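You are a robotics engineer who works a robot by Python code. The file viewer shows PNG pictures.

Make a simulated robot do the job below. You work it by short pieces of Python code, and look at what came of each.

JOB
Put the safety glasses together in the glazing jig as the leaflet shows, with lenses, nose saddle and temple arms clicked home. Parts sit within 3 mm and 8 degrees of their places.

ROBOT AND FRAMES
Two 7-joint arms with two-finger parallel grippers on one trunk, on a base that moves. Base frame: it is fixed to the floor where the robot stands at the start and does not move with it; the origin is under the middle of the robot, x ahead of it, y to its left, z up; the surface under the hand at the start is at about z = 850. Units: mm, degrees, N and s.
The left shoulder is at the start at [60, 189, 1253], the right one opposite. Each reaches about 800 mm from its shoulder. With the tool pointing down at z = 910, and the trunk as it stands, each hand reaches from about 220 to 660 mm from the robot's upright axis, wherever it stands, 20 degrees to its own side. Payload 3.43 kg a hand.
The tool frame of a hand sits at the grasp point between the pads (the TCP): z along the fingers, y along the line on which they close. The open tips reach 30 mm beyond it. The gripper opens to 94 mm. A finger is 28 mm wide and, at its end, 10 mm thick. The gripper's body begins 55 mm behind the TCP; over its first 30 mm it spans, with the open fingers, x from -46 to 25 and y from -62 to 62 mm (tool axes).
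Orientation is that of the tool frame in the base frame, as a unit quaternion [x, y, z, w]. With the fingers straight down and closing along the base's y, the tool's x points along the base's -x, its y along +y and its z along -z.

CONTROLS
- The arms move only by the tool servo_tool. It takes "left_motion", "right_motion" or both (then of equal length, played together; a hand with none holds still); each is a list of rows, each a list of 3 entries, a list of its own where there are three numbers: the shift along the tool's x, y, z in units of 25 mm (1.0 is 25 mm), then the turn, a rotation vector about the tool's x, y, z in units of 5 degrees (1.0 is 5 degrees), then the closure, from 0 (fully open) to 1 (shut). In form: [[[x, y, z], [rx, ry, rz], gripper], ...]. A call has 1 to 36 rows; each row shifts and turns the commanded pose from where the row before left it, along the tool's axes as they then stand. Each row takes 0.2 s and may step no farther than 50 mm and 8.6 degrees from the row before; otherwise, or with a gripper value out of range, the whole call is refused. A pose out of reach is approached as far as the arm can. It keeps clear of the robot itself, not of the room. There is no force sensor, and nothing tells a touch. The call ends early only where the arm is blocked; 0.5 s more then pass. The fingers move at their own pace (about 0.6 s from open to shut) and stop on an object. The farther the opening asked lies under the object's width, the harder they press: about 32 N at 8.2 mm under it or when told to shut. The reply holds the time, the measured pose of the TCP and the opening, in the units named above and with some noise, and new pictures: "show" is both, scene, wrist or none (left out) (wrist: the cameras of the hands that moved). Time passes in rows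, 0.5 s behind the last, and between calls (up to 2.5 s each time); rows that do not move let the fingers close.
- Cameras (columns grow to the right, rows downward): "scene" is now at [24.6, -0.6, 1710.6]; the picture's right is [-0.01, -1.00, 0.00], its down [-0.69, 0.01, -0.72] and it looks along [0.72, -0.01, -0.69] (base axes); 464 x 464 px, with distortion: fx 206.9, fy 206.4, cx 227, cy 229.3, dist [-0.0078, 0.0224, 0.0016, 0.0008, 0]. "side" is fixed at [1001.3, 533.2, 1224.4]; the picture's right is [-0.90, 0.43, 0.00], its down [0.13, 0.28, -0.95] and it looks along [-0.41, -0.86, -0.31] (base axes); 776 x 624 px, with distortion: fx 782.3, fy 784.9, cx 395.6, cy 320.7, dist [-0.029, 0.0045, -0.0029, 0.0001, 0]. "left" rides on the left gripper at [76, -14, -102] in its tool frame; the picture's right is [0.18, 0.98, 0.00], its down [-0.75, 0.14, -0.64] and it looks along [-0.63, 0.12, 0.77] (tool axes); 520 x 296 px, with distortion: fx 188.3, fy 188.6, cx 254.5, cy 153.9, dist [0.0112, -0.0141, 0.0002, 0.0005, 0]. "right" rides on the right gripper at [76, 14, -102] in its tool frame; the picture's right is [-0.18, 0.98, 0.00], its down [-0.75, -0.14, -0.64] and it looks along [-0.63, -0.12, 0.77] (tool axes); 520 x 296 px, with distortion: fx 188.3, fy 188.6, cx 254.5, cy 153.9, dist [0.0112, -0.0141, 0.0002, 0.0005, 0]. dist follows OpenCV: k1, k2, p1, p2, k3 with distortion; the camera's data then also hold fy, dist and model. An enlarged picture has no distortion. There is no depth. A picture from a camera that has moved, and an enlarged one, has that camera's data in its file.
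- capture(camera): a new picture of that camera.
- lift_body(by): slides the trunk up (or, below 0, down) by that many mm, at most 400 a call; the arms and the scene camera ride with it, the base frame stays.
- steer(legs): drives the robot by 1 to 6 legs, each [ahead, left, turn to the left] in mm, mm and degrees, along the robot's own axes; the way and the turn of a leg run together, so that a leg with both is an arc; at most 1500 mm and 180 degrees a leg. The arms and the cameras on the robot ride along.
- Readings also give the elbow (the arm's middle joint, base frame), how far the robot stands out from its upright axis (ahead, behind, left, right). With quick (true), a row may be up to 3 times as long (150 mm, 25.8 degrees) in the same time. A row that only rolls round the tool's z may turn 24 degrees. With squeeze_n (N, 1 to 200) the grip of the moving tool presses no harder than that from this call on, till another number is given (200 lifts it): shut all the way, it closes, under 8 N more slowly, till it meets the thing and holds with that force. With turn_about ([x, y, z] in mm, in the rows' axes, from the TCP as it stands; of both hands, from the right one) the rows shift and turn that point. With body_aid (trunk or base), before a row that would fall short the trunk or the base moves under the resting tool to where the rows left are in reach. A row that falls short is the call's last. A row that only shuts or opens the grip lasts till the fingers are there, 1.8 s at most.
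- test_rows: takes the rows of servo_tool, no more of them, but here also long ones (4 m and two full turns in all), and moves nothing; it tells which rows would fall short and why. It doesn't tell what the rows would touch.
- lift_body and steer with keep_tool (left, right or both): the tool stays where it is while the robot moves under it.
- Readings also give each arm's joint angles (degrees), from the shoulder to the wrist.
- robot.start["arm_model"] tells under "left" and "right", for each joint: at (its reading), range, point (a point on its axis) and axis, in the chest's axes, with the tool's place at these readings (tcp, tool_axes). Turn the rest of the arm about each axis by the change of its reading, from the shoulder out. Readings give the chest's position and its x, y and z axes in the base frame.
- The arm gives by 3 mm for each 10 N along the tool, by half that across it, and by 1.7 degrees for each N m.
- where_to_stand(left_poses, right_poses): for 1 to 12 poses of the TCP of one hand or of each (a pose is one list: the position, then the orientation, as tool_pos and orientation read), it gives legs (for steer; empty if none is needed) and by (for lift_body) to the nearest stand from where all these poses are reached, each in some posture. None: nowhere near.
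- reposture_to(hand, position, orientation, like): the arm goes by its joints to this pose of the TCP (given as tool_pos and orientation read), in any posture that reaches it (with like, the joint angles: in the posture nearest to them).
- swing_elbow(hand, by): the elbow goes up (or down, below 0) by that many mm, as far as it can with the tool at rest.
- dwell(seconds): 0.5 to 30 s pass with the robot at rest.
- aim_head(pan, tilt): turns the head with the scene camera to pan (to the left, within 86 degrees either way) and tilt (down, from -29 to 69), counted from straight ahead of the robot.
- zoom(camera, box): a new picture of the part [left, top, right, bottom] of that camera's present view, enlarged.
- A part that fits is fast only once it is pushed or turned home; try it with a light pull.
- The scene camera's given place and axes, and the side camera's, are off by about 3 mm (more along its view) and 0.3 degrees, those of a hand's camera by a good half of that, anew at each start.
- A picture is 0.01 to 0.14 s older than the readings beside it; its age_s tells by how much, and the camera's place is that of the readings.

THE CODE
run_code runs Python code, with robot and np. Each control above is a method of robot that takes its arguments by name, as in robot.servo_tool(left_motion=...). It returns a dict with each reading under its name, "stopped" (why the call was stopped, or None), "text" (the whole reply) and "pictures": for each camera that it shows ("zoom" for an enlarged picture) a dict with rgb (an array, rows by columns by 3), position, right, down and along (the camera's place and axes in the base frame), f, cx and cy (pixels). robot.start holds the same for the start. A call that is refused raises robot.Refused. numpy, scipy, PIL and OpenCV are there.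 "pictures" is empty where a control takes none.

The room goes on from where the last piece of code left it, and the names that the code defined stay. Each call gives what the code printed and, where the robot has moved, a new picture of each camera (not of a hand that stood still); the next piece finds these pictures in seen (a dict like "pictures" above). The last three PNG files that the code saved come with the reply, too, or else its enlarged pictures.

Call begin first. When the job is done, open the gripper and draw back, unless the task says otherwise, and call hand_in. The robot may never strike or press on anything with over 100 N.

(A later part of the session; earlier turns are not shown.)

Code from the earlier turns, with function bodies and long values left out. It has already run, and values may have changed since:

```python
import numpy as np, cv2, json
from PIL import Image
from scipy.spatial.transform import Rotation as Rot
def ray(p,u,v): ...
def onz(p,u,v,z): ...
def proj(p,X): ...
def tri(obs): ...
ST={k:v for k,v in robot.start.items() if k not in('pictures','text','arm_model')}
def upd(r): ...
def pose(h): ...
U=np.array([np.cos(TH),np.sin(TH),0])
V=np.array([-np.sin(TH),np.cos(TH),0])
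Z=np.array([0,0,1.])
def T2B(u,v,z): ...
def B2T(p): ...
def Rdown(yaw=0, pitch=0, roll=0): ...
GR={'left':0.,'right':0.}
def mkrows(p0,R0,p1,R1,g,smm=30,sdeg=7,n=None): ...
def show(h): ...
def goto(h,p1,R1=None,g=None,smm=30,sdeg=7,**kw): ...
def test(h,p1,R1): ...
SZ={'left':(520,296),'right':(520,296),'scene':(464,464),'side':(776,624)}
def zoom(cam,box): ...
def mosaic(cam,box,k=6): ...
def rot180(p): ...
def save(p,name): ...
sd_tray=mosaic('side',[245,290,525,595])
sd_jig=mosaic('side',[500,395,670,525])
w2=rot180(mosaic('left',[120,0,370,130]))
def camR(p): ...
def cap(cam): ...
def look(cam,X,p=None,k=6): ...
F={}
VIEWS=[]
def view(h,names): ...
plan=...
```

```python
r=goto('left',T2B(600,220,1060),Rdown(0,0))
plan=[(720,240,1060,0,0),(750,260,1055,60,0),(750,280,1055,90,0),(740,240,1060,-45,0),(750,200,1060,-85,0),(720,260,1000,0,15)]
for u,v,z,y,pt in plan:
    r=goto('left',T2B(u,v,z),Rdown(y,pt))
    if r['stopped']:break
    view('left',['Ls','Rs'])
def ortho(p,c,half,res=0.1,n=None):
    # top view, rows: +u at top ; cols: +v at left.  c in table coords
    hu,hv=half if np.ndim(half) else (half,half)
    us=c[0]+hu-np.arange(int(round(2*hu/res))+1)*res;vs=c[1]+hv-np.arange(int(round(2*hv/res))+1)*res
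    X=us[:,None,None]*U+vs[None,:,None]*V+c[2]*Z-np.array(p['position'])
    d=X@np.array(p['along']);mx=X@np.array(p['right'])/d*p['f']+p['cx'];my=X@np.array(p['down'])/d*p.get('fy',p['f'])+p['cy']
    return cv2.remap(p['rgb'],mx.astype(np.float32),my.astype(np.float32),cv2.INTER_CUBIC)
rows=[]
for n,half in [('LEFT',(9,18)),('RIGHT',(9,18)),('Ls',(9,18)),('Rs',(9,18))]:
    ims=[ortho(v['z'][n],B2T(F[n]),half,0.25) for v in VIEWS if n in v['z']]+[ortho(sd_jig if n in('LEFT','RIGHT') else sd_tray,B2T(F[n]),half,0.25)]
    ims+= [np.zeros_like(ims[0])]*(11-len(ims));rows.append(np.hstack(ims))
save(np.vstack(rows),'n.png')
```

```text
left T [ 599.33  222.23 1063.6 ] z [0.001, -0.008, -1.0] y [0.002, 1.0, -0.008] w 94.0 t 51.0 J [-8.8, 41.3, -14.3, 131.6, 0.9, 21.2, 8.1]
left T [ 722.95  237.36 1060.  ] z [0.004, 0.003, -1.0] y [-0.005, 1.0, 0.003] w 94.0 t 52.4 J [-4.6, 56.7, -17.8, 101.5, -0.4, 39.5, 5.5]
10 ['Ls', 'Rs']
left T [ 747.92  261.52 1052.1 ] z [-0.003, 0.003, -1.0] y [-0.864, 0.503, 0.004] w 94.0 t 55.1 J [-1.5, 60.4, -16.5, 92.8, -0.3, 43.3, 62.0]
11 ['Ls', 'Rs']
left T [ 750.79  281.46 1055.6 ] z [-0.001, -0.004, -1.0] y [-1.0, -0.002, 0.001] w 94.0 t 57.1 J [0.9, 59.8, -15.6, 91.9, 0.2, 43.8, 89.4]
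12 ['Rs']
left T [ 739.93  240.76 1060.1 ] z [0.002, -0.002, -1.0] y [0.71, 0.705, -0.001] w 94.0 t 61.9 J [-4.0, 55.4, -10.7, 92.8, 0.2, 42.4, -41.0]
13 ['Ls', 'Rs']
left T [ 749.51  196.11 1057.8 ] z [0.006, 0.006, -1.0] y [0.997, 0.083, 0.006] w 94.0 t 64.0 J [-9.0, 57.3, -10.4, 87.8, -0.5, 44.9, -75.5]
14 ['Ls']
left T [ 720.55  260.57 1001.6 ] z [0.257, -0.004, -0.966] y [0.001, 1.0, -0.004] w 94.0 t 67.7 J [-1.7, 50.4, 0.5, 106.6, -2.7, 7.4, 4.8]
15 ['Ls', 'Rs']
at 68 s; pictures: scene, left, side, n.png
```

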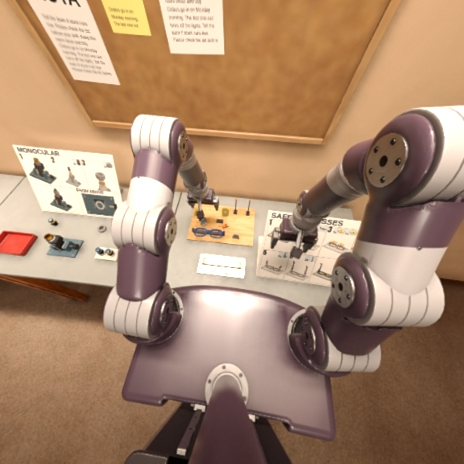

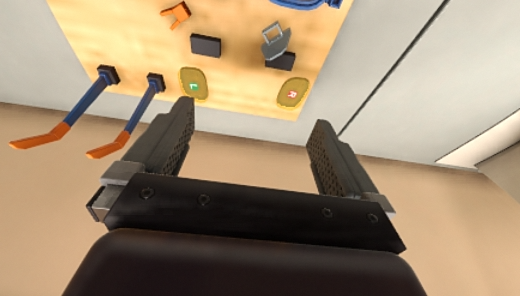

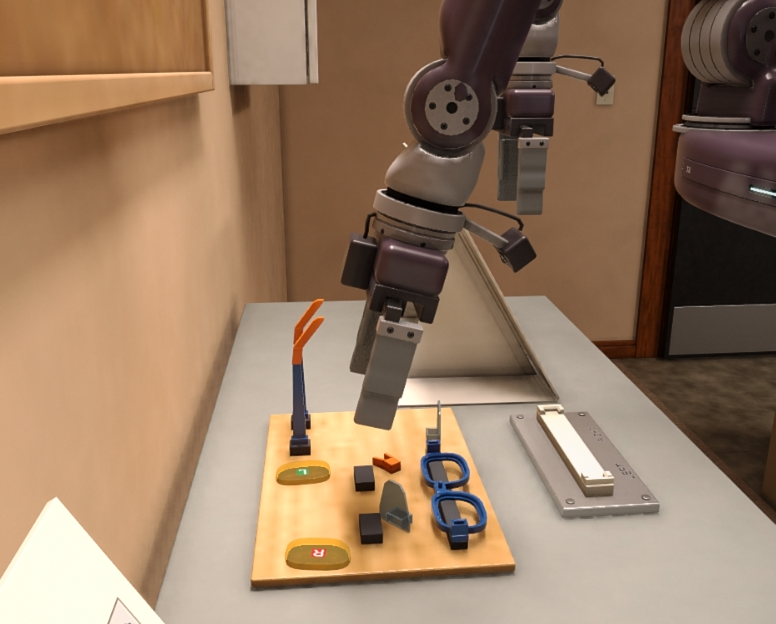

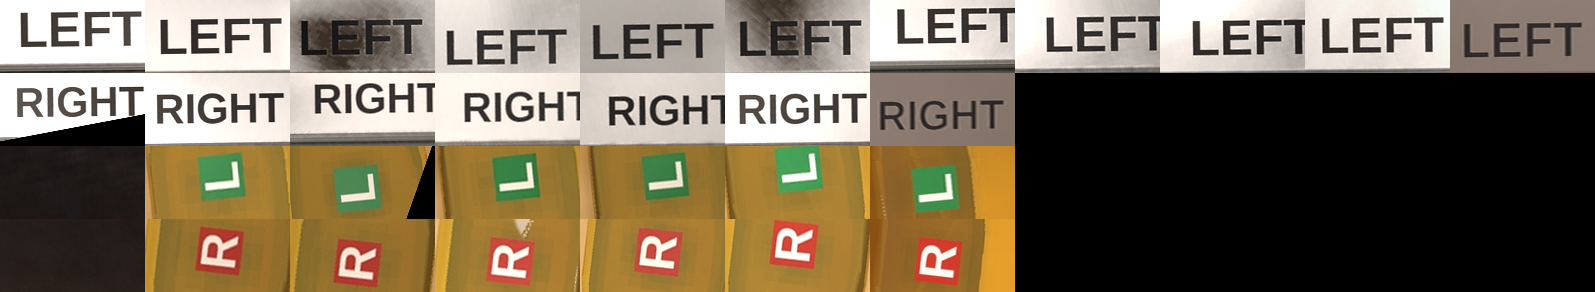

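```python
from scipy.optimize import least_squares
def hp(im):
    g=im.astype(np.float32);g=g[...,2]*0.6+g[...,1]*0.4
    g=np.log(g+20)
    return cv2.GaussianBlur(g,(0,0),1.5)-cv2.GaussianBlur(g,(0,0),12)
def match(p,tmpl,c,half,res=0.1,sr=9):
    big=hp(ortho(p,c,(half[0]+sr,half[1]+sr),res))
    s=cv2.matchTemplate(big,tmpl,cv2.TM_CCOEFF_NORMED);_,mv,_,(x,y)=cv2.minMaxLoc(s)
    def sub(a,b,c): return 0.5*(a-c)/(a-2*b+c)
    if 0<x<s.shape[1]-1 and 0<y<s.shape[0]-1: x,y=x+sub(*s[y,x-1:x+2]),y+sub(*s[y-1:y+2,x])
    return np.array([c[0]+sr-y*res,c[1]+sr-x*res,c[2]]),mv
HALF={'LEFT':(5.5,16),'RIGHT':(5.5,17),'Ls':(6.5,6.5),'Rs':(6.5,6.5)}
REF={'LEFT':(1,(0,-0.5)),'RIGHT':(1,(0,-0.3)),'Ls':(10,(1.5,-1)),'Rs':(10,(1,-0.5))}
TM={};OBS=[]
for n in F:
    c=B2T(F[n]);i,o=REF[n];cr=c+np.array([*o,0])
    m_=40
    TM[n]=hp(ortho(VIEWS[i]['z'][n],cr,(HALF[n][0]+4,HALF[n][1]+4)))[m_:-m_,m_:-m_]
    for j,p in [(j,v['z'][n]) for j,v in enumerate(VIEWS) if n in v['z']]+[(-1,sd_jig if n in('LEFT','RIGHT') else sd_tray)]:
        X,s=match(p,TM[n],c,HALF[n]);print(n,j,X,round(s,2))
        if s>0.5: OBS.append((n,j,p,proj(p,T2B(*X))[0]))
# nominal camera in tool
Rs_=Rot.concatenate([v['tool'][1].inv()*camR(v['cam']) for v in VIEWS]).mean()
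ts=np.array([(camR(v['cam'])*Rs_.inv()).inv().apply(v['cam']['position']-v['tool'][0]) for v in VIEWS])
print(ts.mean(0),ts.std(0),Rs_.as_matrix().round(4).tolist())
CT={'left':(ts.mean(0),Rs_)}
```

```text
LEFT 0 [480.01 201.89 858.05] 0.99
LEFT 1 [478.27 203.16 858.05] 1.0
LEFT 2 [478.   204.24 858.05] 0.9
LEFT 3 [475.52 204.22 858.05] 0.98
LEFT 4 [476.95 203.84 858.05] 0.99
LEFT 5 [477.76 203.26 858.05] 0.95
LEFT 6 [480.87 200.21 858.05] 1.0
LEFT 7 [478.83 199.17 858.05] 0.99
LEFT 8 [477.95 198.93 858.05] 0.99
LEFT 9 [478.5  202.72 858.05] 0.99
LEFT -1 [477.31 203.9  858.05] 0.91
RIGHT 0 [480.86 121.1  857.29] 0.83
RIGHT 1 [479.22 122.34 857.29] 1.0
RIGHT 6 [481.74 119.1  857.29] 0.99
RIGHT 7 [479.63 117.94 857.29] 0.99
RIGHT 8 [478.76 118.11 857.29] 0.99
RIGHT 9 [479.11 121.66 857.29] 1.0
RIGHT -1 [477.52 123.22 857.29] 0.87
Ls 0 [788.74 186.38 862.7 ] 0.24
Ls 10 [787.4 183.6 862.7] 1.0
Ls 11 [784.42 185.9  862.7 ] 0.97
Ls 13 [787.2  182.48 862.7 ] 0.98
Ls 14 [787.51 181.43 862.7 ] 0.99
Ls 15 [789.39 184.29 862.7 ] 0.98
Ls -1 [784.41 186.47 862.7 ] 0.96
Rs 0 [764.48 318.   862.9 ] 0.16
Rs 10 [771.1 316.6 862.9] 1.0
Rs 11 [768.09 318.38 862.9 ] 1.0
Rs 12 [768.51 316.42 862.9 ] 0.99
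Rs 13 [770.84 315.68 862.9 ] 0.99
Rs 15 [772.76 318.   862.9 ] 0.99
Rs -1 [768.57 318.2  862.9 ] 0.99
[  76.81  -13.85 -102.54] [1.38 1.06 0.47] [[0.1838, -0.7532, -0.6315], [0.983, 0.1409, 0.1181], [0.0001, -0.6425, 0.7663]]
at 68 s; pictures: none, as the robot has not moved
```

```python
for j,v in enumerate(VIEWS):
    Rt=camR(v['cam'])*Rs_.inv()
    print(j,ts[j],B2T(v['cam']['position']-v['tool'][0]-Rt.apply([76,-14,-102])),np.degrees((Rt*v['tool'][1].inv()).as_rotvec()), v['cam']['position']-list(v['z'].values())[0]['position'])
names=list(F)
def corr(p,t,rv,wt=np.zeros(3)):
    # t, rv in camera axes
    R=camR(p);Rn=R*Rot.from_rotvec(np.radians(rv));q=dict(p);M=Rn.as_matrix();sg=1
    q['position']=np.array(p['position'])+R.apply(t)+wt;q['right'],q['down'],q['along']=M.T;return q
def resid(x,pr=True):
    out=[]
    for n,j,p,uv in OBS:
        X=x[12+3*names.index(n):][:3]
        q=corr(p,x[0:3],x[3:6]) if j>=0 else corr(p,x[6:9],x[9:12])
        d=np.linalg.norm(X-q['position'])
        out+=list((proj(q,X)[0]-uv)*d/p['f']/0.3)
    if pr: out+=list(x[0:3]/2)+list(x[3:6]/0.2)+list(x[6:9]/4)+list(x[9:12]/0.3)
    return np.array(out)
x0=np.concatenate([np.zeros(12)]+[F[n] for n in names])
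s=least_squares(resid,x0);x=s.x;print(x[:12]);print([B2T(x[12+3*i:][:3]) for i in range(4)])
for o,e in zip(OBS,resid(x,False).reshape(-1,2)*0.3):print(o[0],o[1],e)
```

```text
0 [  75.67  -14.57 -102.64] [ 0.33 -0.56  0.65] [-0.03 -0.11 -0.04] [0. 0. 0.]
1 [  78.64  -13.39 -102.26] [-2.63  0.62  0.27] [0.04 0.08 0.01] [0. 0. 0.]
2 [  75.72  -13.52 -102.16] [-0.15  0.54  0.16] [-0.04 -0.04  0.05] [0. 0. 0.]
3 [  73.68  -12.92 -101.88] [-1.08  2.32 -0.12] [-0.    0.07 -0.07] [0. 0. 0.]
4 [  76.1   -14.48 -101.89] [ 0.48 -0.08 -0.13] [-0.1   0.04 -0.04] [0. 0. 0.]
5 [  79.56  -13.47 -102.92] [-3.35 -1.31  0.91] [ 0.19  0.06 -0.05] [0. 0. 0.]
6 [  75.54  -13.6  -103.14] [ 0.6  -0.04  1.14] [-0.1  -0.01  0.02] [0. 0. 0.]
7 [  76.39  -14.5  -102.67] [-0.54  0.34  0.67] [ 0.1  -0.06  0.08] [0. 0. 0.]
8 [  76.24  -16.   -102.07] [-2.01  0.03  0.13] [-0.04 -0.06  0.13] [0. 0. 0.]
9 [  77.01  -13.42 -103.55] [-0.57  0.58  1.76] [ 0.03 -0.01 -0.09] [0. 0. 0.]
10 [  77.72  -13.79 -102.21] [-1.72  0.2   0.2 ] [0.02 0.12 0.02] [0. 0. 0.]
11 [  76.02  -12.57 -102.09] [-1.25  0.7   0.1 ] [-0.01 -0.   -0.1 ] [0. 0. 0.]
12 [  77.36  -12.85 -102.65] [-1.15 -1.36  0.65] [ 0.04 -0.14 -0.  ] [0. 0. 0.]
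13 [  77.7   -15.96 -102.58] [-2.59 -0.18  0.58] [-0.03  0.01  0.01] [0. 0. 0.]
14 [  78.01  -14.44 -103.09] [-0.61  1.96  1.09] [-0.07  0.03  0.09] [0. 0. 0.]
15 [  77.55  -12.11 -102.89] [-1.72  1.9   0.45] [-0.12 -0.03 -0.08] [0. 0. 0.]
[-1.03  0.25 -2.34  0.12  0.07 -0.1   0.74  0.18 -0.39  0.38 -0.13 -0.1 ]
[array([477.54, 200.78, 862.28]), array([478.43, 120.73, 862.41]), array([784.94, 183.65, 866.45]), array([768.83, 315.57, 865.46])]
LEFT 0 [ 1.19 -0.72]
LEFT 1 [-0.97  1.46]
LEFT 2 [-0.21 -0.79]
LEFT 3 [-0.14 -1.06]
LEFT 4 [1.11 0.85]
LEFT 5 [-0.55  0.78]
LEFT 6 [-0.4  -1.31]
LEFT 7 [0.11 0.45]
LEFT 8 [ 1.04 -0.67]
LEFT 9 [-0.24 -0.01]
LEFT -1 [ 0.07 -0.01]
RIGHT 0 [ 0.85 -0.94]
RIGHT 1 [-0.98  1.38]
RIGHT 6 [-0.64 -1.04]
RIGHT 7 [0.03 0.46]
RIGHT 8 [ 0.74 -0.23]
RIGHT 9 [-0.01  0.09]
RIGHT -1 [-0.13 -0.02]
Ls 10 [0.98 0.35]
Ls 11 [-0.68 -0.05]
Ls 13 [0.36 0.44]
Ls 14 [-0.81 -0.11]
Ls 15 [-0.25 -0.66]
Ls -1 [ 0.08 -0.16]
Rs 10 [0.45 0.14]
Rs 11 [-0.81 -0.03]
Rs 12 [0.77 1.38]
Rs 13 [-0.23  0.91]
Rs 15 [-0.51 -0.88]
Rs -1 [-0.02  0.18]
at 68 s; pictures: none, as the robot has not moved
```

```python
def resid2(x,a,pr=True):
    out=[]
    for n,j,p,uv in OBS:
        X=x[12+3*names.index(n):][:3]
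        if j>=0:
            v=VIEWS[j];Rt=camR(v['cam'])*Rs_.inv()
            dl=v['tool'][0]+Rt.apply([76,-14,-102])-v['cam']['position']
            q=corr(p,x[0:3],x[3:6],a*dl)
        else: q=corr(p,x[6:9],x[9:12])
        d=np.linalg.norm(X-q['position'])
        out+=list((proj(q,X)[0]-uv)*d/p['f']/0.3)
    if pr: out+=list(x[0:3]/2)+list(x[3:6]/0.2)+list(x[6:9]/4)+list(x[9:12]/0.3)
    return np.array(out)
for a in (-0.5,0,0.5,1):
    s=least_squares(resid2,x0,args=(a,));x=s.x;print(a,np.std(resid2(x,a,False))*0.3,x[:12]);print([B2T(x[12+3*i:][:3]) for i in range(4)])
for i in range(6):
    r=upd(robot.dwell(seconds=1.0));p=cap('left');Rt=camR(p)*Rs_.inv()
    print(r['time'],r['left_tool_pos'],p['position'],B2T(p['position']-r['left_tool_pos']-Rt.apply([76,-14,-102])),r['chest position'],r['robot x, y, heading'])
    print('   ',match(look('left',F['Rs'],p),TM['Rs'],B2T(F['Rs']),HALF['Rs']))
save(np.zeros((8,8,3),np.uint8),'n.png')
```

```text
-0.5 1.1547217834572399 [-1.39  1.32 -2.35  0.31  0.19 -0.18  2.22  0.28 -0.73  0.37 -0.25 -0.29]
[array([477.14, 200.8 , 862.94]), array([478.3 , 120.64, 862.91]), array([784.61, 184.06, 866.  ]), array([768.  , 316.  , 865.09])]
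0 0.6897601228824026 [-1.03  0.25 -2.34  0.12  0.07 -0.1   0.74  0.18 -0.39  0.38 -0.13 -0.1 ]
[array([477.54, 200.78, 862.28]), array([478.43, 120.73, 862.41]), array([784.94, 183.65, 866.45]), array([768.83, 315.57, 865.46])]
0.5 0.3916957498068481 [-0.63 -0.89 -2.36 -0.08 -0.07 -0.03 -0.74  0.08 -0.04  0.38 -0.02  0.09]
[array([477.93, 200.77, 861.6 ]), array([478.56, 120.83, 861.9 ]), array([785.27, 183.22, 866.9 ]), array([769.66, 315.13, 865.83])]
1 0.6039077235738446 [-0.2  -2.09 -2.42 -0.29 -0.21  0.05 -2.23 -0.01  0.3   0.39  0.1   0.29]
[array([478.33, 200.76, 860.91]), array([478.67, 120.92, 861.38]), array([785.59, 182.79, 867.36]), array([770.5 , 314.69, 866.23])]
69.2 [766.1, -5.5, 1001.7] [ 666.8   18.7 1081.2] [-1.82  1.84  0.45] [221.5, 11.9, 1261.0] [219.8, 14.1, -20.7]
    (array([772.66, 317.95, 862.9 ]), 0.9924150109291077)
70.2 [766.1, -5.5, 1001.7] [ 666.8   18.7 1081.2] [-1.82  1.83  0.45] [221.5, 11.9, 1261.0] [219.8, 14.1, -20.7]
    (array([772.66, 317.94, 862.9 ]), 0.9911415576934814)
71.2 [766.0, -5.5, 1001.7] [ 666.8   18.7 1081.2] [-1.72  1.86  0.45] [221.5, 11.9, 1261.0] [219.8, 14.1, -20.7]
    (array([772.65, 317.96, 862.9 ]), 0.9922431707382202)
72.2 [766.1, -5.5, 1001.7] [ 666.8   18.7 1081.3] [-1.82  1.83  0.55] [221.5, 11.9, 1261.0] [219.8, 14.1, -20.7]
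    (array([772.74, 317.99, 862.9 ]), 0.9940640330314636)
73.2 [766.1, -5.5, 1001.7] [ 666.8   18.7 1081.3] [-1.81  1.83  0.56] [221.5, 11.9, 1261.0] [219.8, 14.1, -20.7]
    (array([772.76, 317.99, 862.9 ]), 0.993914008140564)
74.2 [766.1, -5.5, 1001.7] [ 666.8   18.7 1081.2] [-1.82  1.83  0.45] [221.5, 11.9, 1261.0] [219.8, 14.1, -20.7]
    (array([772.66, 317.94, 862.9 ]), 0.9924060702323914)
at 74 s; pictures: scene, side, n.png
```

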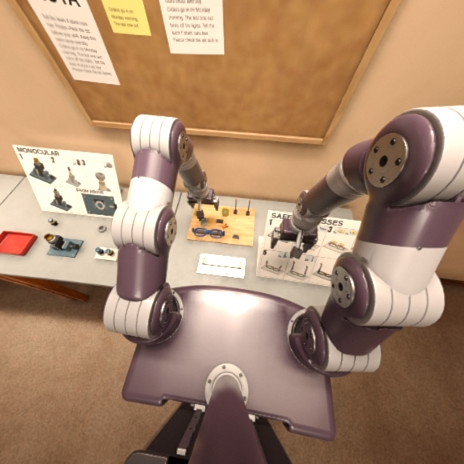

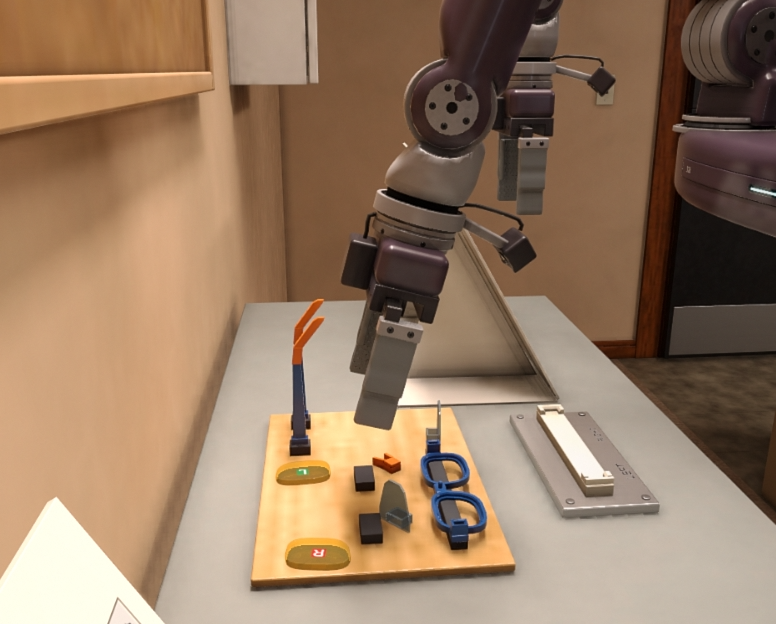

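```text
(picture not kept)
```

```python
import pickle
r=goto('left',T2B(680,250,980),Rdown(0,0))
def grip(h,g,n=1,**kw):
    GR[h]=g
    r=upd(robot.servo_tool(**{h+'_motion':[[[0,0,0],[0,0,0],float(g)]]*n},**kw));return r
FV=[]
for g in (0,0.35,0.7,1.0):
    r=grip('left',g,2);upd(robot.dwell(seconds=0.5));show('left')
    w=ST['left_width'];p=cap('left');Rt=camR(p)*Rs_.inv();tp=p['position']-Rt.apply([76,-14,-102])
    zs=[look('left',tp+Rt.apply([0,s*w/2,22]),p) for s in(-1,1)]
    FV.append((w,tp,Rt,zs))
save(np.vstack([np.hstack([cv2.resize(z['rgb'],(520,296)) for z in f[3]]) for f in FV]),'n.png')
sf=look('side',pose('left')[0]+[0,0,-10]);save(sf,'s1.png')
```

```text
left T [677.86 249.15 979.2 ] z [0.003, 0.005, -1.0] y [-0.0, 1.0, 0.005] w 94.0 t 75.2 J [-3.6, 53.9, 0.2, 103.3, -0.6, 22.3, 4.5]
left T [678.05 249.22 979.4 ] z [0.003, 0.005, -1.0] y [-0.0, 1.0, 0.005] w 94.0 t 76.1 J [-3.6, 53.9, 0.2, 103.3, -0.6, 22.3, 4.4]
left T [677.95 249.5  979.5 ] z [0.003, 0.005, -1.0] y [-0.0, 1.0, 0.005] w 61.1 t 77.4 J [-3.5, 53.9, 0.2, 103.3, -0.5, 22.4, 4.3]
left T [678.08 249.44 979.6 ] z [0.003, 0.005, -1.0] y [-0.0, 1.0, 0.005] w 28.0 t 78.7 J [-3.5, 53.9, 0.1, 103.2, -0.5, 22.5, 4.3]
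left T [678.15 249.25 979.7 ] z [0.001, 0.004, -1.0] y [-0.0, 1.0, 0.004] w 0.0 t 80.0 J [-3.6, 53.9, 0.1, 103.2, -0.5, 22.6, 4.3]
at 80 s; pictures: scene, left, side, n.png, s1.png
```

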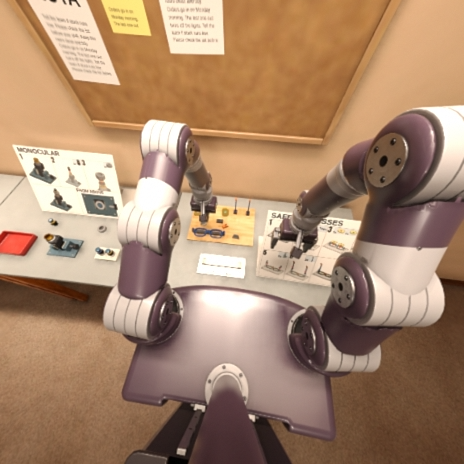

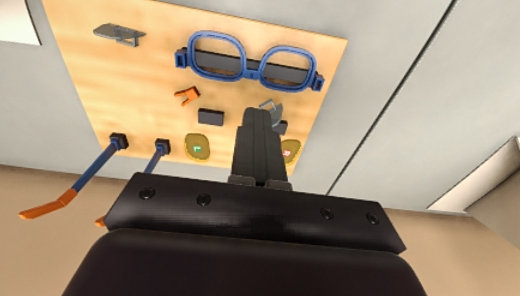

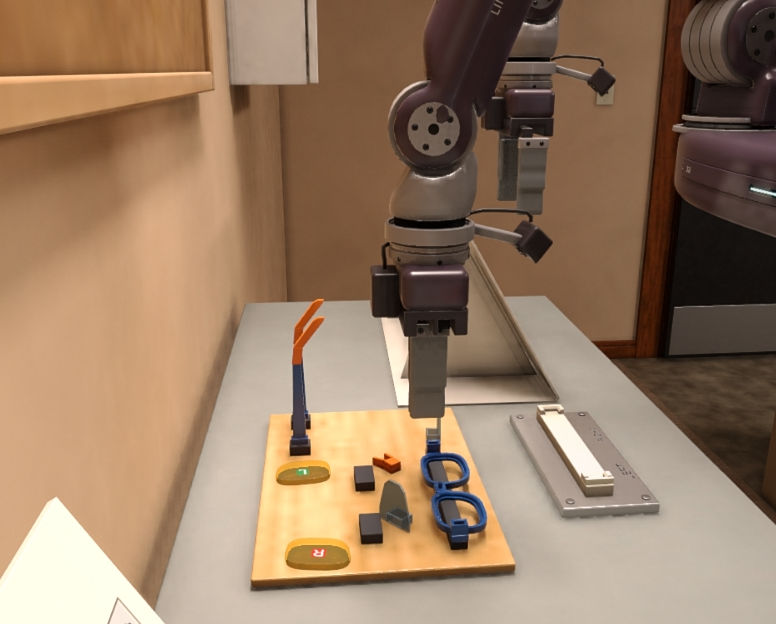

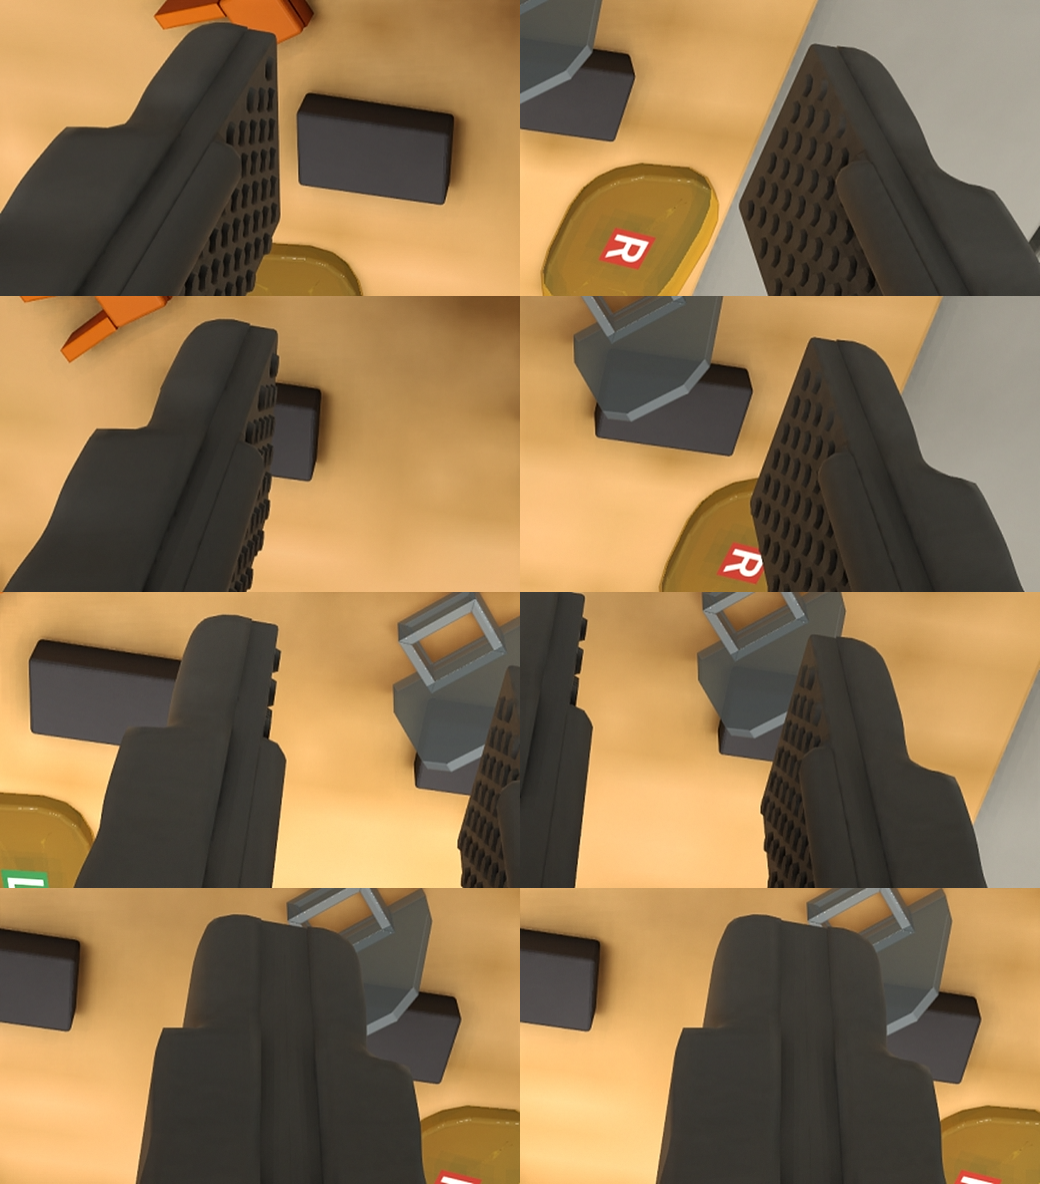

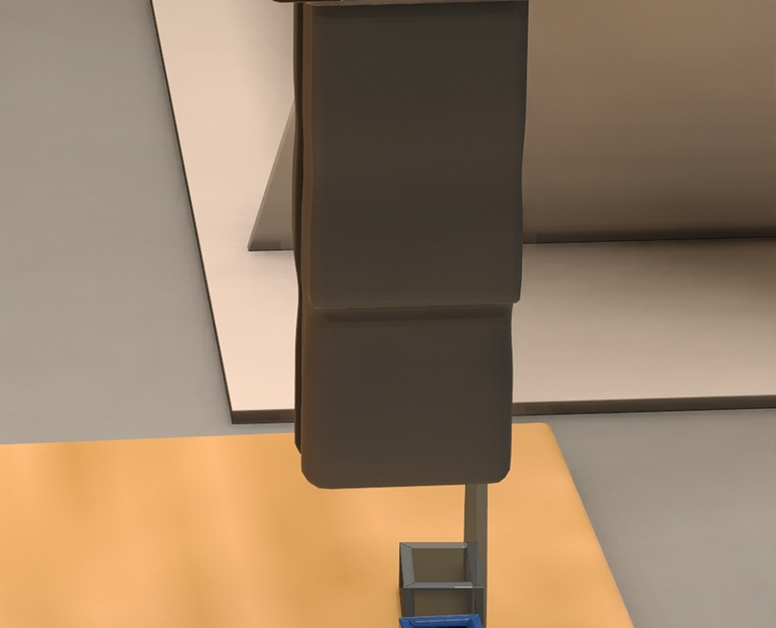

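```python
FO=[(0,0,1,(276,34)),(0,0,-1,(279,217)),(0,1,1,(291,44)),(0,1,-1,(220,207)),(1,0,1,(277,34)),(1,1,1,(292,42)),(1,1,-1,(231,214)),(2,0,1,(278,34)),(2,1,1,(287,43)),(2,1,-1,(241,219))]
print([f[3][0]['rgb'].shape for f in FV])
nV=len(VIEWS)
def resid3(x,wf=1,pr=True):
    out=[]
    for n,j,p,uv in OBS:
        X=x[12+3*names.index(n):][:3]
        q=corr(p,x[0:3],x[3:6],x[30+3*j:][:3]) if j>=0 else corr(p,x[6:9],x[9:12])
        out+=list((proj(q,X)[0]-uv)*np.linalg.norm(X-q['position'])/p['f']/0.2)
    a,b,zt=x[24:27]
    for i,s,sx,uv in FO:
        w,tp,Rt,zs=FV[i];q=corr(zs[s],x[0:3],x[3:6]);X=tp+Rt.apply([sx*a,(2*s-1)*(w/2+b),zt])
        out+=list(wf*(proj(q,X)[0]-uv)*np.linalg.norm(X-q['position'])/q['f']/0.25)
    if pr:
        out+=list(x[0:3]/2)+list(x[3:6]/0.2)+list(x[6:9]/4)+list(x[9:12]/0.3)+[(a-13.5)/1,b/1,(zt-30)/0.5]+list(x[27:30]/0.4)
        for j,v in enumerate(VIEWS):
            Rt=camR(v['cam'])*Rs_.inv();e=x[30+3*j:][:3]
            dl=v['tool'][0]+Rt.apply(np.array([76,-14,-102])+x[27:30])-v['cam']['position']
            out+=list(e/[0.9,0.9,0.5])+list((e-dl)/[0.9,0.9,0.5])
    return np.array(out)
x0=np.concatenate([np.zeros(12)]+[F[n] for n in names]+[[13.5,0,30],np.zeros(3+3*nV)])
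for wf in (0,1):
    s=least_squares(resid3,x0,args=(wf,));x=s.x;sd=np.sqrt(np.diag(np.linalg.inv(s.jac.T@s.jac)))
    print(x[:12],x[24:30],'cost',s.cost);print(sd[:12],sd[12:30]);print([B2T(x[12+3*i:][:3]) for i in range(4)],'cam in tool',np.array([76,-14,-102])+Rs_.apply(x[:3]))
print(resid3(x,1,False).reshape(-1,2)[-10:]*0.25)
print(x[30:].reshape(-1,3).std(0))
```

```text
[(295, 520, 3), (295, 520, 3), (295, 520, 3), (295, 520, 3)]
[-0.61 -0.98 -1.13  0.   -0.08 -0.04 -0.52 -1.19 -0.09  0.24 -0.06  0.03] [13.5   0.   30.    0.53  0.09 -0.45] cost 28.45680941152827
[0.68 0.95 1.2  0.14 0.15 0.15 2.08 2.37 1.67 0.18 0.15 0.17] [0.26 0.31 1.36 0.4  0.38 1.48 0.4  0.53 1.45 0.45 0.39 1.33 1.   1.   0.5  0.25 0.25 0.16]
[array([477.98, 200.78, 861.16]), array([478.72, 121.09, 861.36]), array([785.61, 183.15, 865.85]), array([769.67, 314.99, 865.32])] cam in tool [  77.34  -14.87 -102.24]
[-0.18 -2.02 -0.06 -0.01 -0.13 -0.13  0.11 -0.23 -0.07  0.22 -0.1   0.06] [13.79  0.52 29.74  0.46  0.11 -0.46] cost 46.80274019280684
[0.32 0.44 0.7  0.12 0.11 0.08 1.86 2.29 1.5  0.17 0.13 0.17] [0.24 0.28 0.94 0.33 0.33 1.1  0.38 0.48 1.2  0.42 0.37 1.06 0.11 0.15 0.46 0.24 0.23 0.16]
[array([477.88, 200.83, 859.77]), array([478.69, 121.16, 860.01]), array([785.64, 183.21, 864.67]), array([769.61, 314.93, 864.01])] cam in tool [  77.53  -14.46 -100.74]
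[[-0.19 -0.05]
 [-0.09  0.66]
 [ 0.31  0.17]
 [-0.26  0.33]
 [-0.    0.07]
 [ 0.01  0.05]
 [-0.26 -0.55]
 [ 0.18  0.02]
 [ 0.38 -0.03]
 [-0.1  -0.87]]
[0.64 0.67 0.29]
at 80 s; pictures: none, as the robot has not moved
```

```python
import inspect
def resid4(x):
    y=x.copy();out=list(resid3(x,0))
    a,b,zt=x[24:27]
    for i,s,sx,uv in FO:
        w,tp,Rt,zs=FV[i];q=corr(zs[s],x[0:3],x[3:6]);X=tp+Rt.apply(np.array([sx*a,(2*s-1)*(w/2+b),zt])-x[27:30])
        out+=list((proj(q,X)[0]-uv)*np.linalg.norm(X-q['position'])/q['f']/0.25)
    out+=[(zt-30)/0.25]
    return np.array(out)
s=least_squares(resid4,x);x=s.x;XC=x.copy();print(x[:12],x[24:30],s.cost)
FP={n:x[12+3*i:][:3].copy() for i,n in enumerate(names)};print({n:B2T(v) for n,v in FP.items()})
CAL={'left':(x[0:3].copy(),x[3:6].copy()),'side':(x[6:9].copy(),x[9:12].copy()),'right':(np.zeros(3),np.zeros(3)),'scene':(np.zeros(3),np.zeros(3))}
NOM=np.array([76,-14,-102])+x[27:30];CIT=NOM+Rs_.apply(x[:3]);print('true cam in tool',CIT)
def fix(p,cam,wt=np.zeros(3)): return corr(p,*CAL[cam],wt)
def toolread():
    p=cap('left');Rt=camR(p)*Rs_.inv();tc=p['position']-Rt.apply(NOM)
    return p,tc,Rt
def locate(n,p=None):
    # true tool position from mark n (height from readings)
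    p,tc,Rt=toolread();tr=pose('left')[0];e=(tr-tc)/2
    z=fix(look('left',FP[n],p),'left',e)
    X,sc=match(z,TM[n],B2T(FP[n]),HALF[n],sr=4)
    return B2T(tc+e)-(X-B2T(FP[n])),B2T(tc),B2T(tr),sc
def step(h,d,rv=(0,0,0),n=1,g=None,**kw):
    # d in table axes, rv rotvec in table axes (deg)
    R=pose(h)[1];dw=T2B(*d);rw=T2B(*rv)
    if g is None:g=GR[h]
    GR[h]=g
    rows=mkrows(np.zeros(3),R,dw,Rot.from_rotvec(np.radians(rw))*R,g,n=n)
    r=upd(robot.servo_tool(**{h+'_motion':rows},**kw))
    if r['stopped']:print('STOPPED',r['stopped'])
    return r
grip('left',0,2);step('left',(20,30,0),n=2);upd(robot.dwell(seconds=0.5))
c=np.zeros(3);l0=None
for d in [(0,0,0),(0.5,0,0),(0.5,0,0),(0.5,0,0),(-0.5,0,0),(-0.5,0,0),(-0.5,0,0),(0,0.5,0),(0,0.5,0),(0,0.5,0),(0,-0.5,0),(0,-1,0),(0,0,-10),(0,0,10),(0,0,0),(10,0,0),(-10,0,0),(0,-10,0),(0,10,0)]:
    step('left',d);upd(robot.dwell(seconds=0.5));c+=d;l=locate('Rs')
    if l0 is None:l0=l[0].copy()
    print(c,'vis',l[0]-l0-c,'cam',l[1]-l0-c,'tool',l[2]-l0-c,round(l[3],2),ST['chest position'])
save(np.zeros((8,8,3),np.uint8),'n.png')
```

```text
[-0.4  -1.84  0.33  0.04 -0.09 -0.11 -0.08 -0.58  0.38  0.2  -0.08  0.04] [13.82  0.62 29.94  0.55  0.02 -0.43] 46.74313268952931
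{'LEFT': array([477.98, 200.75, 859.94]), 'RIGHT': array([478.8 , 121.24, 860.17]), 'Ls': array([785.58, 183.3 , 864.8 ]), 'Rs': array([769.58, 314.83, 864.15])}
true cam in tool [  77.65  -14.6  -100.99]
[0. 0. 0.] vis [0. 0. 0.] cam [-0.39  0.96 -0.11] tool [0.76 0.46 0.11] 0.99 [222.7, 11.2, 1263.7]
[0.5 0.  0. ] vis [-0.53 -0.03  0.  ] cam [-0.89  0.96 -0.11] tool [0.26 0.46 0.11] 0.99 [222.7, 11.2, 1263.7]
[1. 0. 0.] vis [-0.23  1.21 -0.17] cam [-0.48  1.06  0.05] tool [-1.08  1.   -0.39] 0.99 [222.6, 11.2, 1263.7]
[1.5 0.  0. ] vis [ 0.79  1.26 -1.67] cam [-1.16  1.9  -1.05] tool [ 0.46  1.55 -2.29] 0.98 [222.6, 11.2, 1263.7]
[1. 0. 0.] vis [ 0.3   2.08 -0.1 ] cam [-0.23  2.19 -0.41] tool [1.02 1.67 0.21] 0.99 [222.7, 11.2, 1263.7]
[0.5 0.  0. ] vis [ 0.78  2.1  -0.1 ] cam [ 0.23  2.29 -0.42] tool [1.48 1.77 0.21] 0.99 [222.7, 11.2, 1263.7]
[0. 0. 0.] vis [ 0.4   2.44 -0.91] cam [-0.37  3.49 -0.63] tool [-0.49  2.98 -1.19] 0.99 [222.7, 11.2, 1263.7]
[0.  0.5 0. ] vis [ 0.38  3.16 -1.57] cam [ 0.16  3.28 -1.05] tool [-0.28  2.78 -2.09] 0.99 [222.7, 11.2, 1263.7]
[0. 1. 0.] vis [ 0.37  2.67 -1.57] cam [ 0.16  2.78 -1.05] tool [-0.32  2.37 -2.09] 0.99 [222.7, 11.2, 1263.7]
[0.  1.5 0. ] vis [ 0.38  2.17 -1.57] cam [ 0.16  2.28 -1.05] tool [-0.32  1.87 -2.09] 0.99 [222.7, 11.2, 1263.7]
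[0. 1. 0.] vis [ 0.37  2.68 -1.57] cam [ 0.16  2.78 -1.05] tool [-0.32  2.37 -2.09] 0.99 [222.7, 11.2, 1263.7]
[0. 0. 0.] vis [-0.6   2.45 -1.17] cam [-1.36  2.69 -1.44] tool [-0.88  3.16 -0.89] 0.99 [222.7, 11.2, 1263.7]
[  0.   0. -10.] vis [-1.33  2.36 -1.29] cam [-2.89  1.75 -1.59] tool [-1.39  1.37 -0.99] 0.99 [222.8, 11.2, 1263.7]
[0. 0. 0.] vis [-1.6   2.17 -0.67] cam [-2.79  2.86 -1.14] tool [-2.13  2.8  -0.19] 0.99 [222.6, 11.2, 1263.7]
[0. 0. 0.] vis [-1.53  2.19 -0.66] cam [-2.7   2.89 -1.14] tool [-2.04  2.84 -0.19] 0.99 [222.6, 11.2, 1263.7]
[10.  0.  0.] vis [-0.55  2.56 -0.69] cam [-1.87  1.68 -0.49] tool [-0.44  2.33 -0.89] 0.99 [222.8, 11.2, 1263.7]
[0. 0. 0.] vis [ 0.44  2.6  -1.29] cam [-1.94  2.99 -1.59] tool [-0.87  1.99 -0.99] 0.99 [222.7, 11.2, 1263.7]
[  0. -10.   0.] vis [-0.28  3.06 -1.35] cam [-1.55  3.68 -1.11] tool [-0.42  2.99 -1.59] 0.99 [222.7, 11.2, 1263.7]
[0. 0. 0.] vis [ 0.36  2.48 -1.19] cam [-1.25  4.08 -1.69] tool [-0.26  2.64 -0.69] 0.99 [222.7, 11.3, 1263.7]
at 101 s; pictures: scene, left, side, n.png
```

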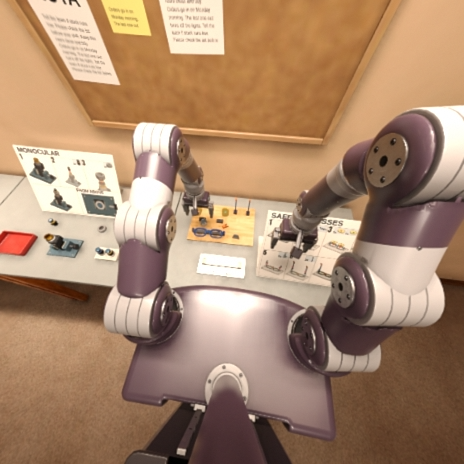

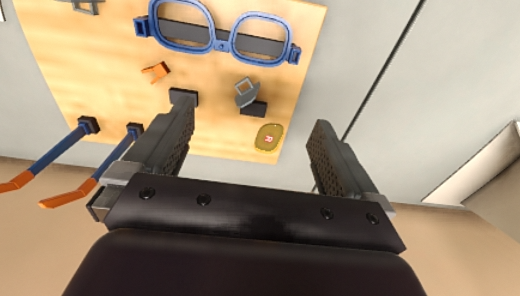

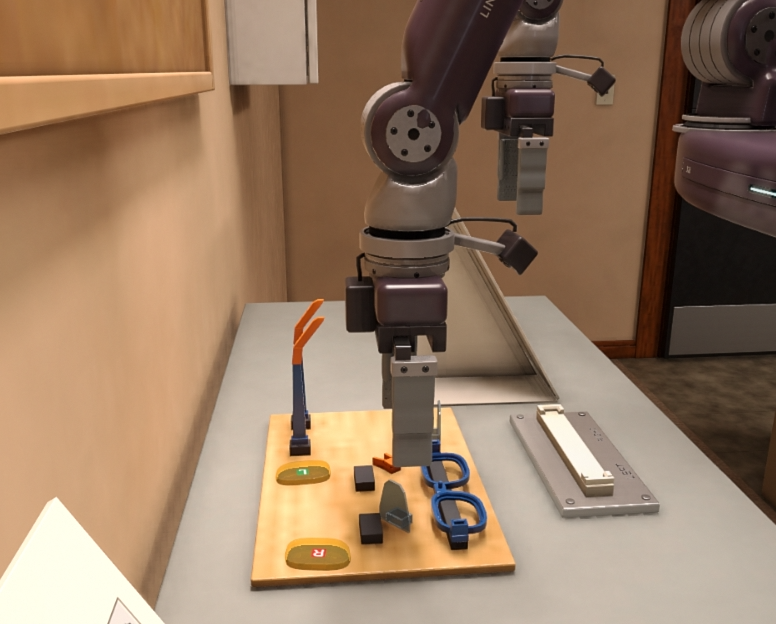

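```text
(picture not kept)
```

```python
def gray(p): return cv2.cvtColor(p['rgb'],cv2.COLOR_RGB2GRAY).astype(np.float32)
p,tc,Rt=toolread()
sp=cap('side');Xf=tc+Rt.apply([0,62,-42]);u_,v_=proj(fix(sp,'side'),Xf)[0];SB=[u_-64,v_-52,u_+65,v_+52]
z0=zoom('side',SB);save(z0,'s1.png');g0=gray(z0)[312-60:312+60,388-130:388+130]
def sidepos():
    g=gray(zoom('side',SB));s=cv2.matchTemplate(g,g0,cv2.TM_CCOEFF_NORMED);_,mv,_,(x,y)=cv2.minMaxLoc(s)
    sub=lambda a,b,c:0.5*(a-c)/(a-2*b+c)
    x,y=x+sub(*s[y,x-1:x+2]),y+sub(*s[y-1:y+2,x]);k=((Xf-sp['position'])@sp['along'])/z0['f']
    return np.array([-(x-258)*k,-(y-252)*k])
c=np.zeros(3);l0=locate('Rs');R0_=Rt
for d,n in [((0,0,-3),1),((0,0,-3),1),((0,0,-3),3),((0,0,3),3),((0,0,3),6),((0,0,3),1),((2,0,0),1),((-2,0,0),1),((2,0,0),4),((-2,0,0),4),((1,0,0),1),((1,0,0),1),((1,0,0),1),((-1,0,0),1),((-1,0,0),1),((-1,0,0),1)]:
    step('left',d,n=n);s1=sidepos();upd(robot.dwell(seconds=0.5));c+=d;l=locate('Rs');s2=sidepos()
    print(c,n,'side',s1-[c[0],c[2]*.95],s2-[c[0],c[2]*.95],'vis',l[0]-l0[0]-c,'cam',l[1]-l0[0]-c,'tool',l[2]-l0[0]-c,'rot',B2T(np.degrees((toolread()[2]*R0_.inv()).as_rotvec())),ST['left_joint angles'])
```

```text
[ 0.  0. -3.] 1 side [0.14 0.35] [0.04 0.12] vis [-0.41 -0.01  0.5 ] cam [-1.27 -0.08  0.9 ] tool [-0.61  1.02  0.1 ] rot [-0.03 -0.08  0.08] [1.0, 56.5, -0.2, 97.6, -0.2, 25.7, -0.5]
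[ 0.  0. -6.] 1 side [0.3  0.09] [ 0.19 -0.27] vis [ 0.31  0.22 -0.55] cam [-0.47  1.37 -0.09] tool [ 0.65  0.2  -1.  ] rot [-0.05 -0.01 -0.01] [1.0, 57.0, -0.1, 97.3, -0.2, 25.4, -0.5]
[ 0.  0. -9.] 3 side [0.18 0.84] [0.18 0.78] vis [-0.34  0.17  1.01] cam [-1.72  0.2   1.12] tool [0.16 0.66 0.9 ] rot [-0.08 -0.1  -0.06] [1.0, 57.2, 0.0, 97.2, -0.2, 25.3, -0.5]
[ 0.  0. -6.] 3 side [0.44 0.76] [0.51 0.83] vis [ 0.08 -0.8   0.66] cam [-0.94 -0.47  0.53] tool [-0.07 -0.17  0.8 ] rot [-0.13 -0.04  0.05] [0.9, 56.9, 0.0, 97.3, -0.2, 25.6, -0.4]
[ 0.  0. -3.] 6 side [-0.27  1.25] [-0.23  1.41] vis [-0.52 -0.75  1.45] cam [-2.64 -1.16  1.2 ] tool [-0.5  -0.44  1.7 ] rot [-0.08 -0.01  0.  ] [0.9, 56.2, -0.1, 97.7, -0.2, 25.8, -0.4]
[0. 0. 0.] 1 side [0.8  0.24] [0.75 0.39] vis [ 0.25 -0.74  0.68] cam [-0.88 -0.24  0.96] tool [-0.55 -0.88  0.4 ] rot [-0.06 -0.05 -0.04] [0.9, 56.1, -0.2, 97.6, -0.2, 26.2, -0.4]
[2. 0. 0.] 1 side [0.47 0.71] [0.47 0.75] vis [ 0.23 -1.29  0.58] cam [-0.98 -1.17  0.05] tool [ 0.36 -1.83  1.1 ] rot [-0.13  0.01  0.  ] [0.8, 56.3, -0.3, 97.2, -0.2, 26.5, -0.3]
[0. 0. 0.] 1 side [-0.09  1.74] [-0.    1.75] vis [-0.63 -1.41  1.56] cam [-2.56 -2.35  1.73] tool [ 0.21 -2.94  1.4 ] rot [-0.1  -0.11  0.04] [0.8, 55.8, -0.1, 97.9, -0.2, 26.1, -0.3]
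[2. 0. 0.] 4 side [-1.12  0.56] [-1.07  0.67] vis [-1.36 -0.76  0.62] cam [-2.4  -0.5   0.34] tool [-2.33 -0.05  0.9 ] rot [-0.11 -0.05 -0.06] [0.8, 56.1, -0.1, 97.5, -0.2, 26.2, -0.4]
[0. 0. 0.] 4 side [-0.24  0.53] [-0.1   0.61] vis [-0.14 -0.5   0.22] cam [-1.06 -0.32  0.75] tool [-0.48 -1.07 -0.3 ] rot [-0.04 -0.04 -0.  ] [0.9, 55.9, 0.0, 97.8, -0.2, 26.1, -0.4]
[1. 0. 0.] 1 side [-0.35  0.65] [-0.15  0.62] vis [-0.75 -0.62  1.14] cam [-1.42  0.38  1.58] tool [-1.15 -1.69  0.7 ] rot [-0.02 -0.06  0.01] [0.9, 56.0, -0.1, 97.5, -0.2, 26.2, -0.4]
[2. 0. 0.] 1 side [-0.35  0.63] [-0.16  0.58] vis [-0.53 -0.43  1.27] cam [-2.1   0.72  1.14] tool [-1.28  0.01  1.4 ] rot [-0.05  0.04  0.  ] [0.9, 56.2, -0.2, 97.3, -0.2, 26.4, -0.5]
[3. 0. 0.] 1 side [-0.38  0.6 ] [-0.17  0.55] vis [-0.79 -0.25  1.18] cam [-0.14 -0.8   0.77] tool [-0.95  0.72  1.6 ] rot [-0.07 -0.06 -0.03] [0.9, 56.3, -0.2, 97.0, -0.2, 26.6, -0.5]
[2. 0. 0.] 1 side [ 0.11 -0.13] [-0.07 -0.26] vis [-0.12 -0.11 -0.54] cam [-1.51 -0.4  -0.38] tool [-0.95 -0.61 -0.7 ] rot [-0.13 -0.04 -0.05] [0.9, 56.3, -0.1, 97.2, -0.2, 26.4, -0.5]
[1. 0. 0.] 1 side [0.05 0.3 ] [-0.24  0.39] vis [-0.36  0.63  0.57] cam [-1.98  1.43  0.63] tool [-0.98  1.04  0.5 ] rot [-0.09 -0.12 -0.04] [1.0, 56.0, 0.0, 97.5, -0.2, 26.3, -0.6]
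[0. 0. 0.] 1 side [-0.21  0.53] [-0.24  0.54] vis [-0.3   0.36  0.58] cam [-0.82  0.47  0.15] tool [-0.03  1.45  1.  ] rot [ 0.02 -0.04 -0.1 ] [1.0, 55.8, 0.0, 97.7, -0.2, 26.1, -0.6]
at 120 s; pictures: scene, side, s1.png
```

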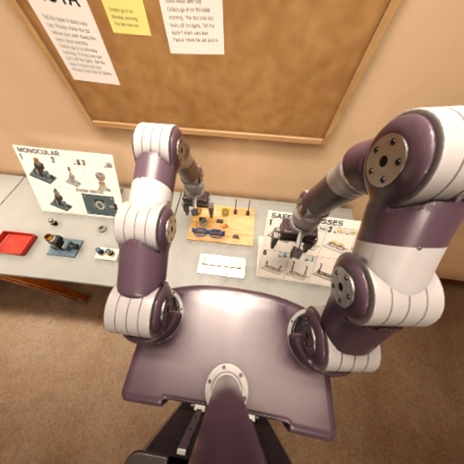

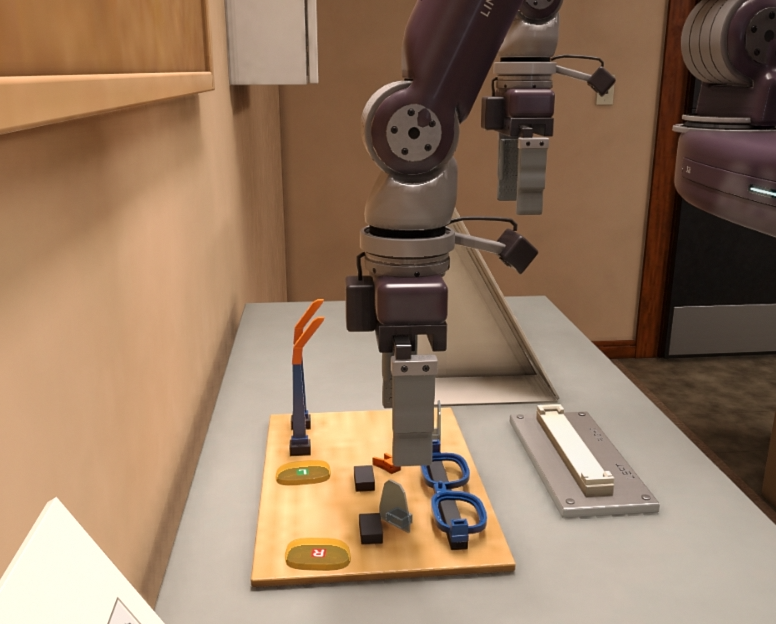

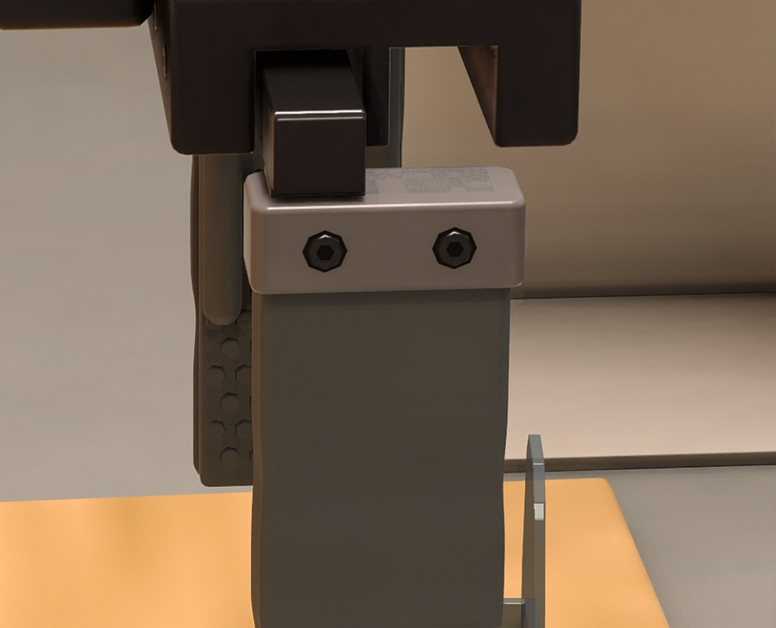

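```python
CMD={'left':[T2B(*(l0[0]+[-0.3,-0.3,0.6])),toolread()[2]],'right':list(pose('right'))}
def mv(h,P=None,R=None,g=None,smm=25,sdeg=6,n=None,hold=0,quiet=False,**kw):
    # P in table coords
    p0,R0=CMD[h];p1=p0 if P is None else T2B(*P);R1=R0 if R is None else R
    if g is None:g=GR[h]
    GR[h]=g
    rows=mkrows(p0,R0,p1,R1,g,smm,sdeg,n)+[[[0,0,0],[0,0,0],float(g)]]*hold
    for i in range(0,len(rows),36):
        r=upd(robot.servo_tool(**{h+'_motion':rows[i:i+36]},**kw))
        if r['stopped'] or 'short' in r['text']:
            print('STOPPED',r['stopped'],r['text']);CMD[h]=list(pose(h));raise RuntimeError('stopped')
    CMD[h]=[p1,R1]
    if not quiet:
        p,R=pose(h);print(h,'cmd',B2T(p1),'err',B2T(p-p1),'rerr',B2T(np.degrees((R*R1.inv()).as_rotvec())),'w',ST[h+'_width'],'J',ST[h+'_joint angles'],'t',ST['time'])
    return r
def rel(h,d,rv=None,**kw):
    R=None if rv is None else Rot.from_rotvec(np.radians(T2B(*rv)))*CMD[h][1]
    return mv(h,B2T(CMD[h][0])+np.array(d,float),R,**kw)
def tst(h,P,R):
    print(robot.test_rows(**{h+'_motion':mkrows(*CMD[h],T2B(*P),R,GR[h],45,8)})['text'])
def toolest():
    p,tc,Rt=toolread();tr=pose('left')[0]
    return p,tc,Rt,(tc+tr)*0.25+CMD['left'][0]*0.5
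def snap(cam,c,half,k=6,free=True):
    # mosaic round table point c ; returns corrected picture (with tool pose for the left camera)
    half=np.broadcast_to(half,3)
    if cam=='left':
        p,tc,Rt,te=toolest()
        if not free: te=(tc+pose('left')[0])/2
        e=te-tc
    else: p=cap(cam);e=np.zeros(3)
    pts=[T2B(*(np.array(c)+half*np.array([a,b,d]))) for a in(-1,1) for b in(-1,1) for d in(-1,1)]
    uv=proj(fix(p,cam,e),pts);W,H=SZ[cam]
    lo=np.maximum(uv.min(0),0);hi=np.minimum(uv.max(0),[W-1,H-1]);mid=(lo+hi)/2;sz=np.maximum(hi-lo,[W/k,H/k])
    lo=np.clip(mid-sz/2,0,[W-1,H-1]-sz)
    m=fix(mosaic(cam,[*lo,*(lo+sz)],k),cam,e)
    if cam=='left': m['tool']=(te,Rt)
    return m
def grid(p,c,half,res=0.1,stp=5,gain=1.0,lines=True,marks=()):
    hu,hv=half if np.ndim(half) else (half,half)
    im=ortho(p,c,(hu,hv),res)
    if gain!=1: im=(255*(im/255.)**(1/gain)).astype(np.uint8)
    im=np.ascontiguousarray(im);ov=im.copy();H,W=im.shape[:2]
    for u in np.arange(np.ceil((c[0]-hu)/stp)*stp,c[0]+hu,stp):
        y=int(round((c[0]+hu-u)/res))
        if lines:cv2.line(ov,(0,y),(W,y),(255,255,255),1)
    for v in np.arange(np.ceil((c[1]-hv)/stp)*stp,c[1]+hv,stp):
        x=int(round((c[1]+hv-v)/res))
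        if lines:cv2.line(ov,(x,0),(x,H),(255,255,255),1)
    im=cv2.addWeighted(im,0.75,ov,0.25,0)
    for u in np.arange(np.ceil((c[0]-hu)/stp)*stp,c[0]+hu,stp):
        y=int(round((c[0]+hu-u)/res));cv2.putText(im,'%d'%u,(0,y+4),0,0.38,(0,0,0),2);cv2.putText(im,'%d'%u,(0,y+4),0,0.38,(0,255,255),1)
    for v in np.arange(np.ceil((c[1]-hv)/stp)*stp,c[1]+hv,stp):
        x=int(round((c[1]+hv-v)/res));cv2.putText(im,'%d'%v,(x-11,10),0,0.38,(0,0,0),2);cv2.putText(im,'%d'%v,(x-11,10),0,0.38,(0,255,255),1)
    for pl in marks:
        pl=np.array(pl);q=np.stack([(c[1]+hv-pl[:,1])/res,(c[0]+hu-pl[:,0])/res],1)
        cv2.polylines(im,[np.round(q*16).astype(np.int32)],True,(255,0,255),1,cv2.LINE_AA,4)
    return im
def anchor(m,n):
    # shift picture m so that mark n falls on its known place
    X,sc=match(m,TM[n],B2T(FP[n]),HALF[n],sr=4);d=T2B(*(X-B2T(FP[n])));print('anchor',n,B2T(-d),round(sc,2))
    m['position']=m['position']-d
    if 'tool' in m:m['tool']=(m['tool'][0]-d,m['tool'][1])
    return m
sd_tray=fix(sd_tray,'side');sd_jig=fix(sd_jig,'side')
mv('left',(700,250,1000),Rdown(0,0),hold=2)
A1=snap('left',(712,245,868),(85,100,8));anchor(A1,'Rs')
save(rot180(A1),'w1.png');print(A1['rgb'].shape)
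```

```text
left cmd [ 700.  250. 1000.] err [2.04 1.8  1.  ] rerr [-0.36  0.05  0.02] w 93.9 J [-2.9, 53.6, -0.7, 97.9, 0.6, 29.3, 2.7] t 121.1
anchor Rs [ 1.1   0.66 -0.  ] 0.99
(928, 1243, 3)
at 121 s; pictures: scene, left, side, w1.png
```

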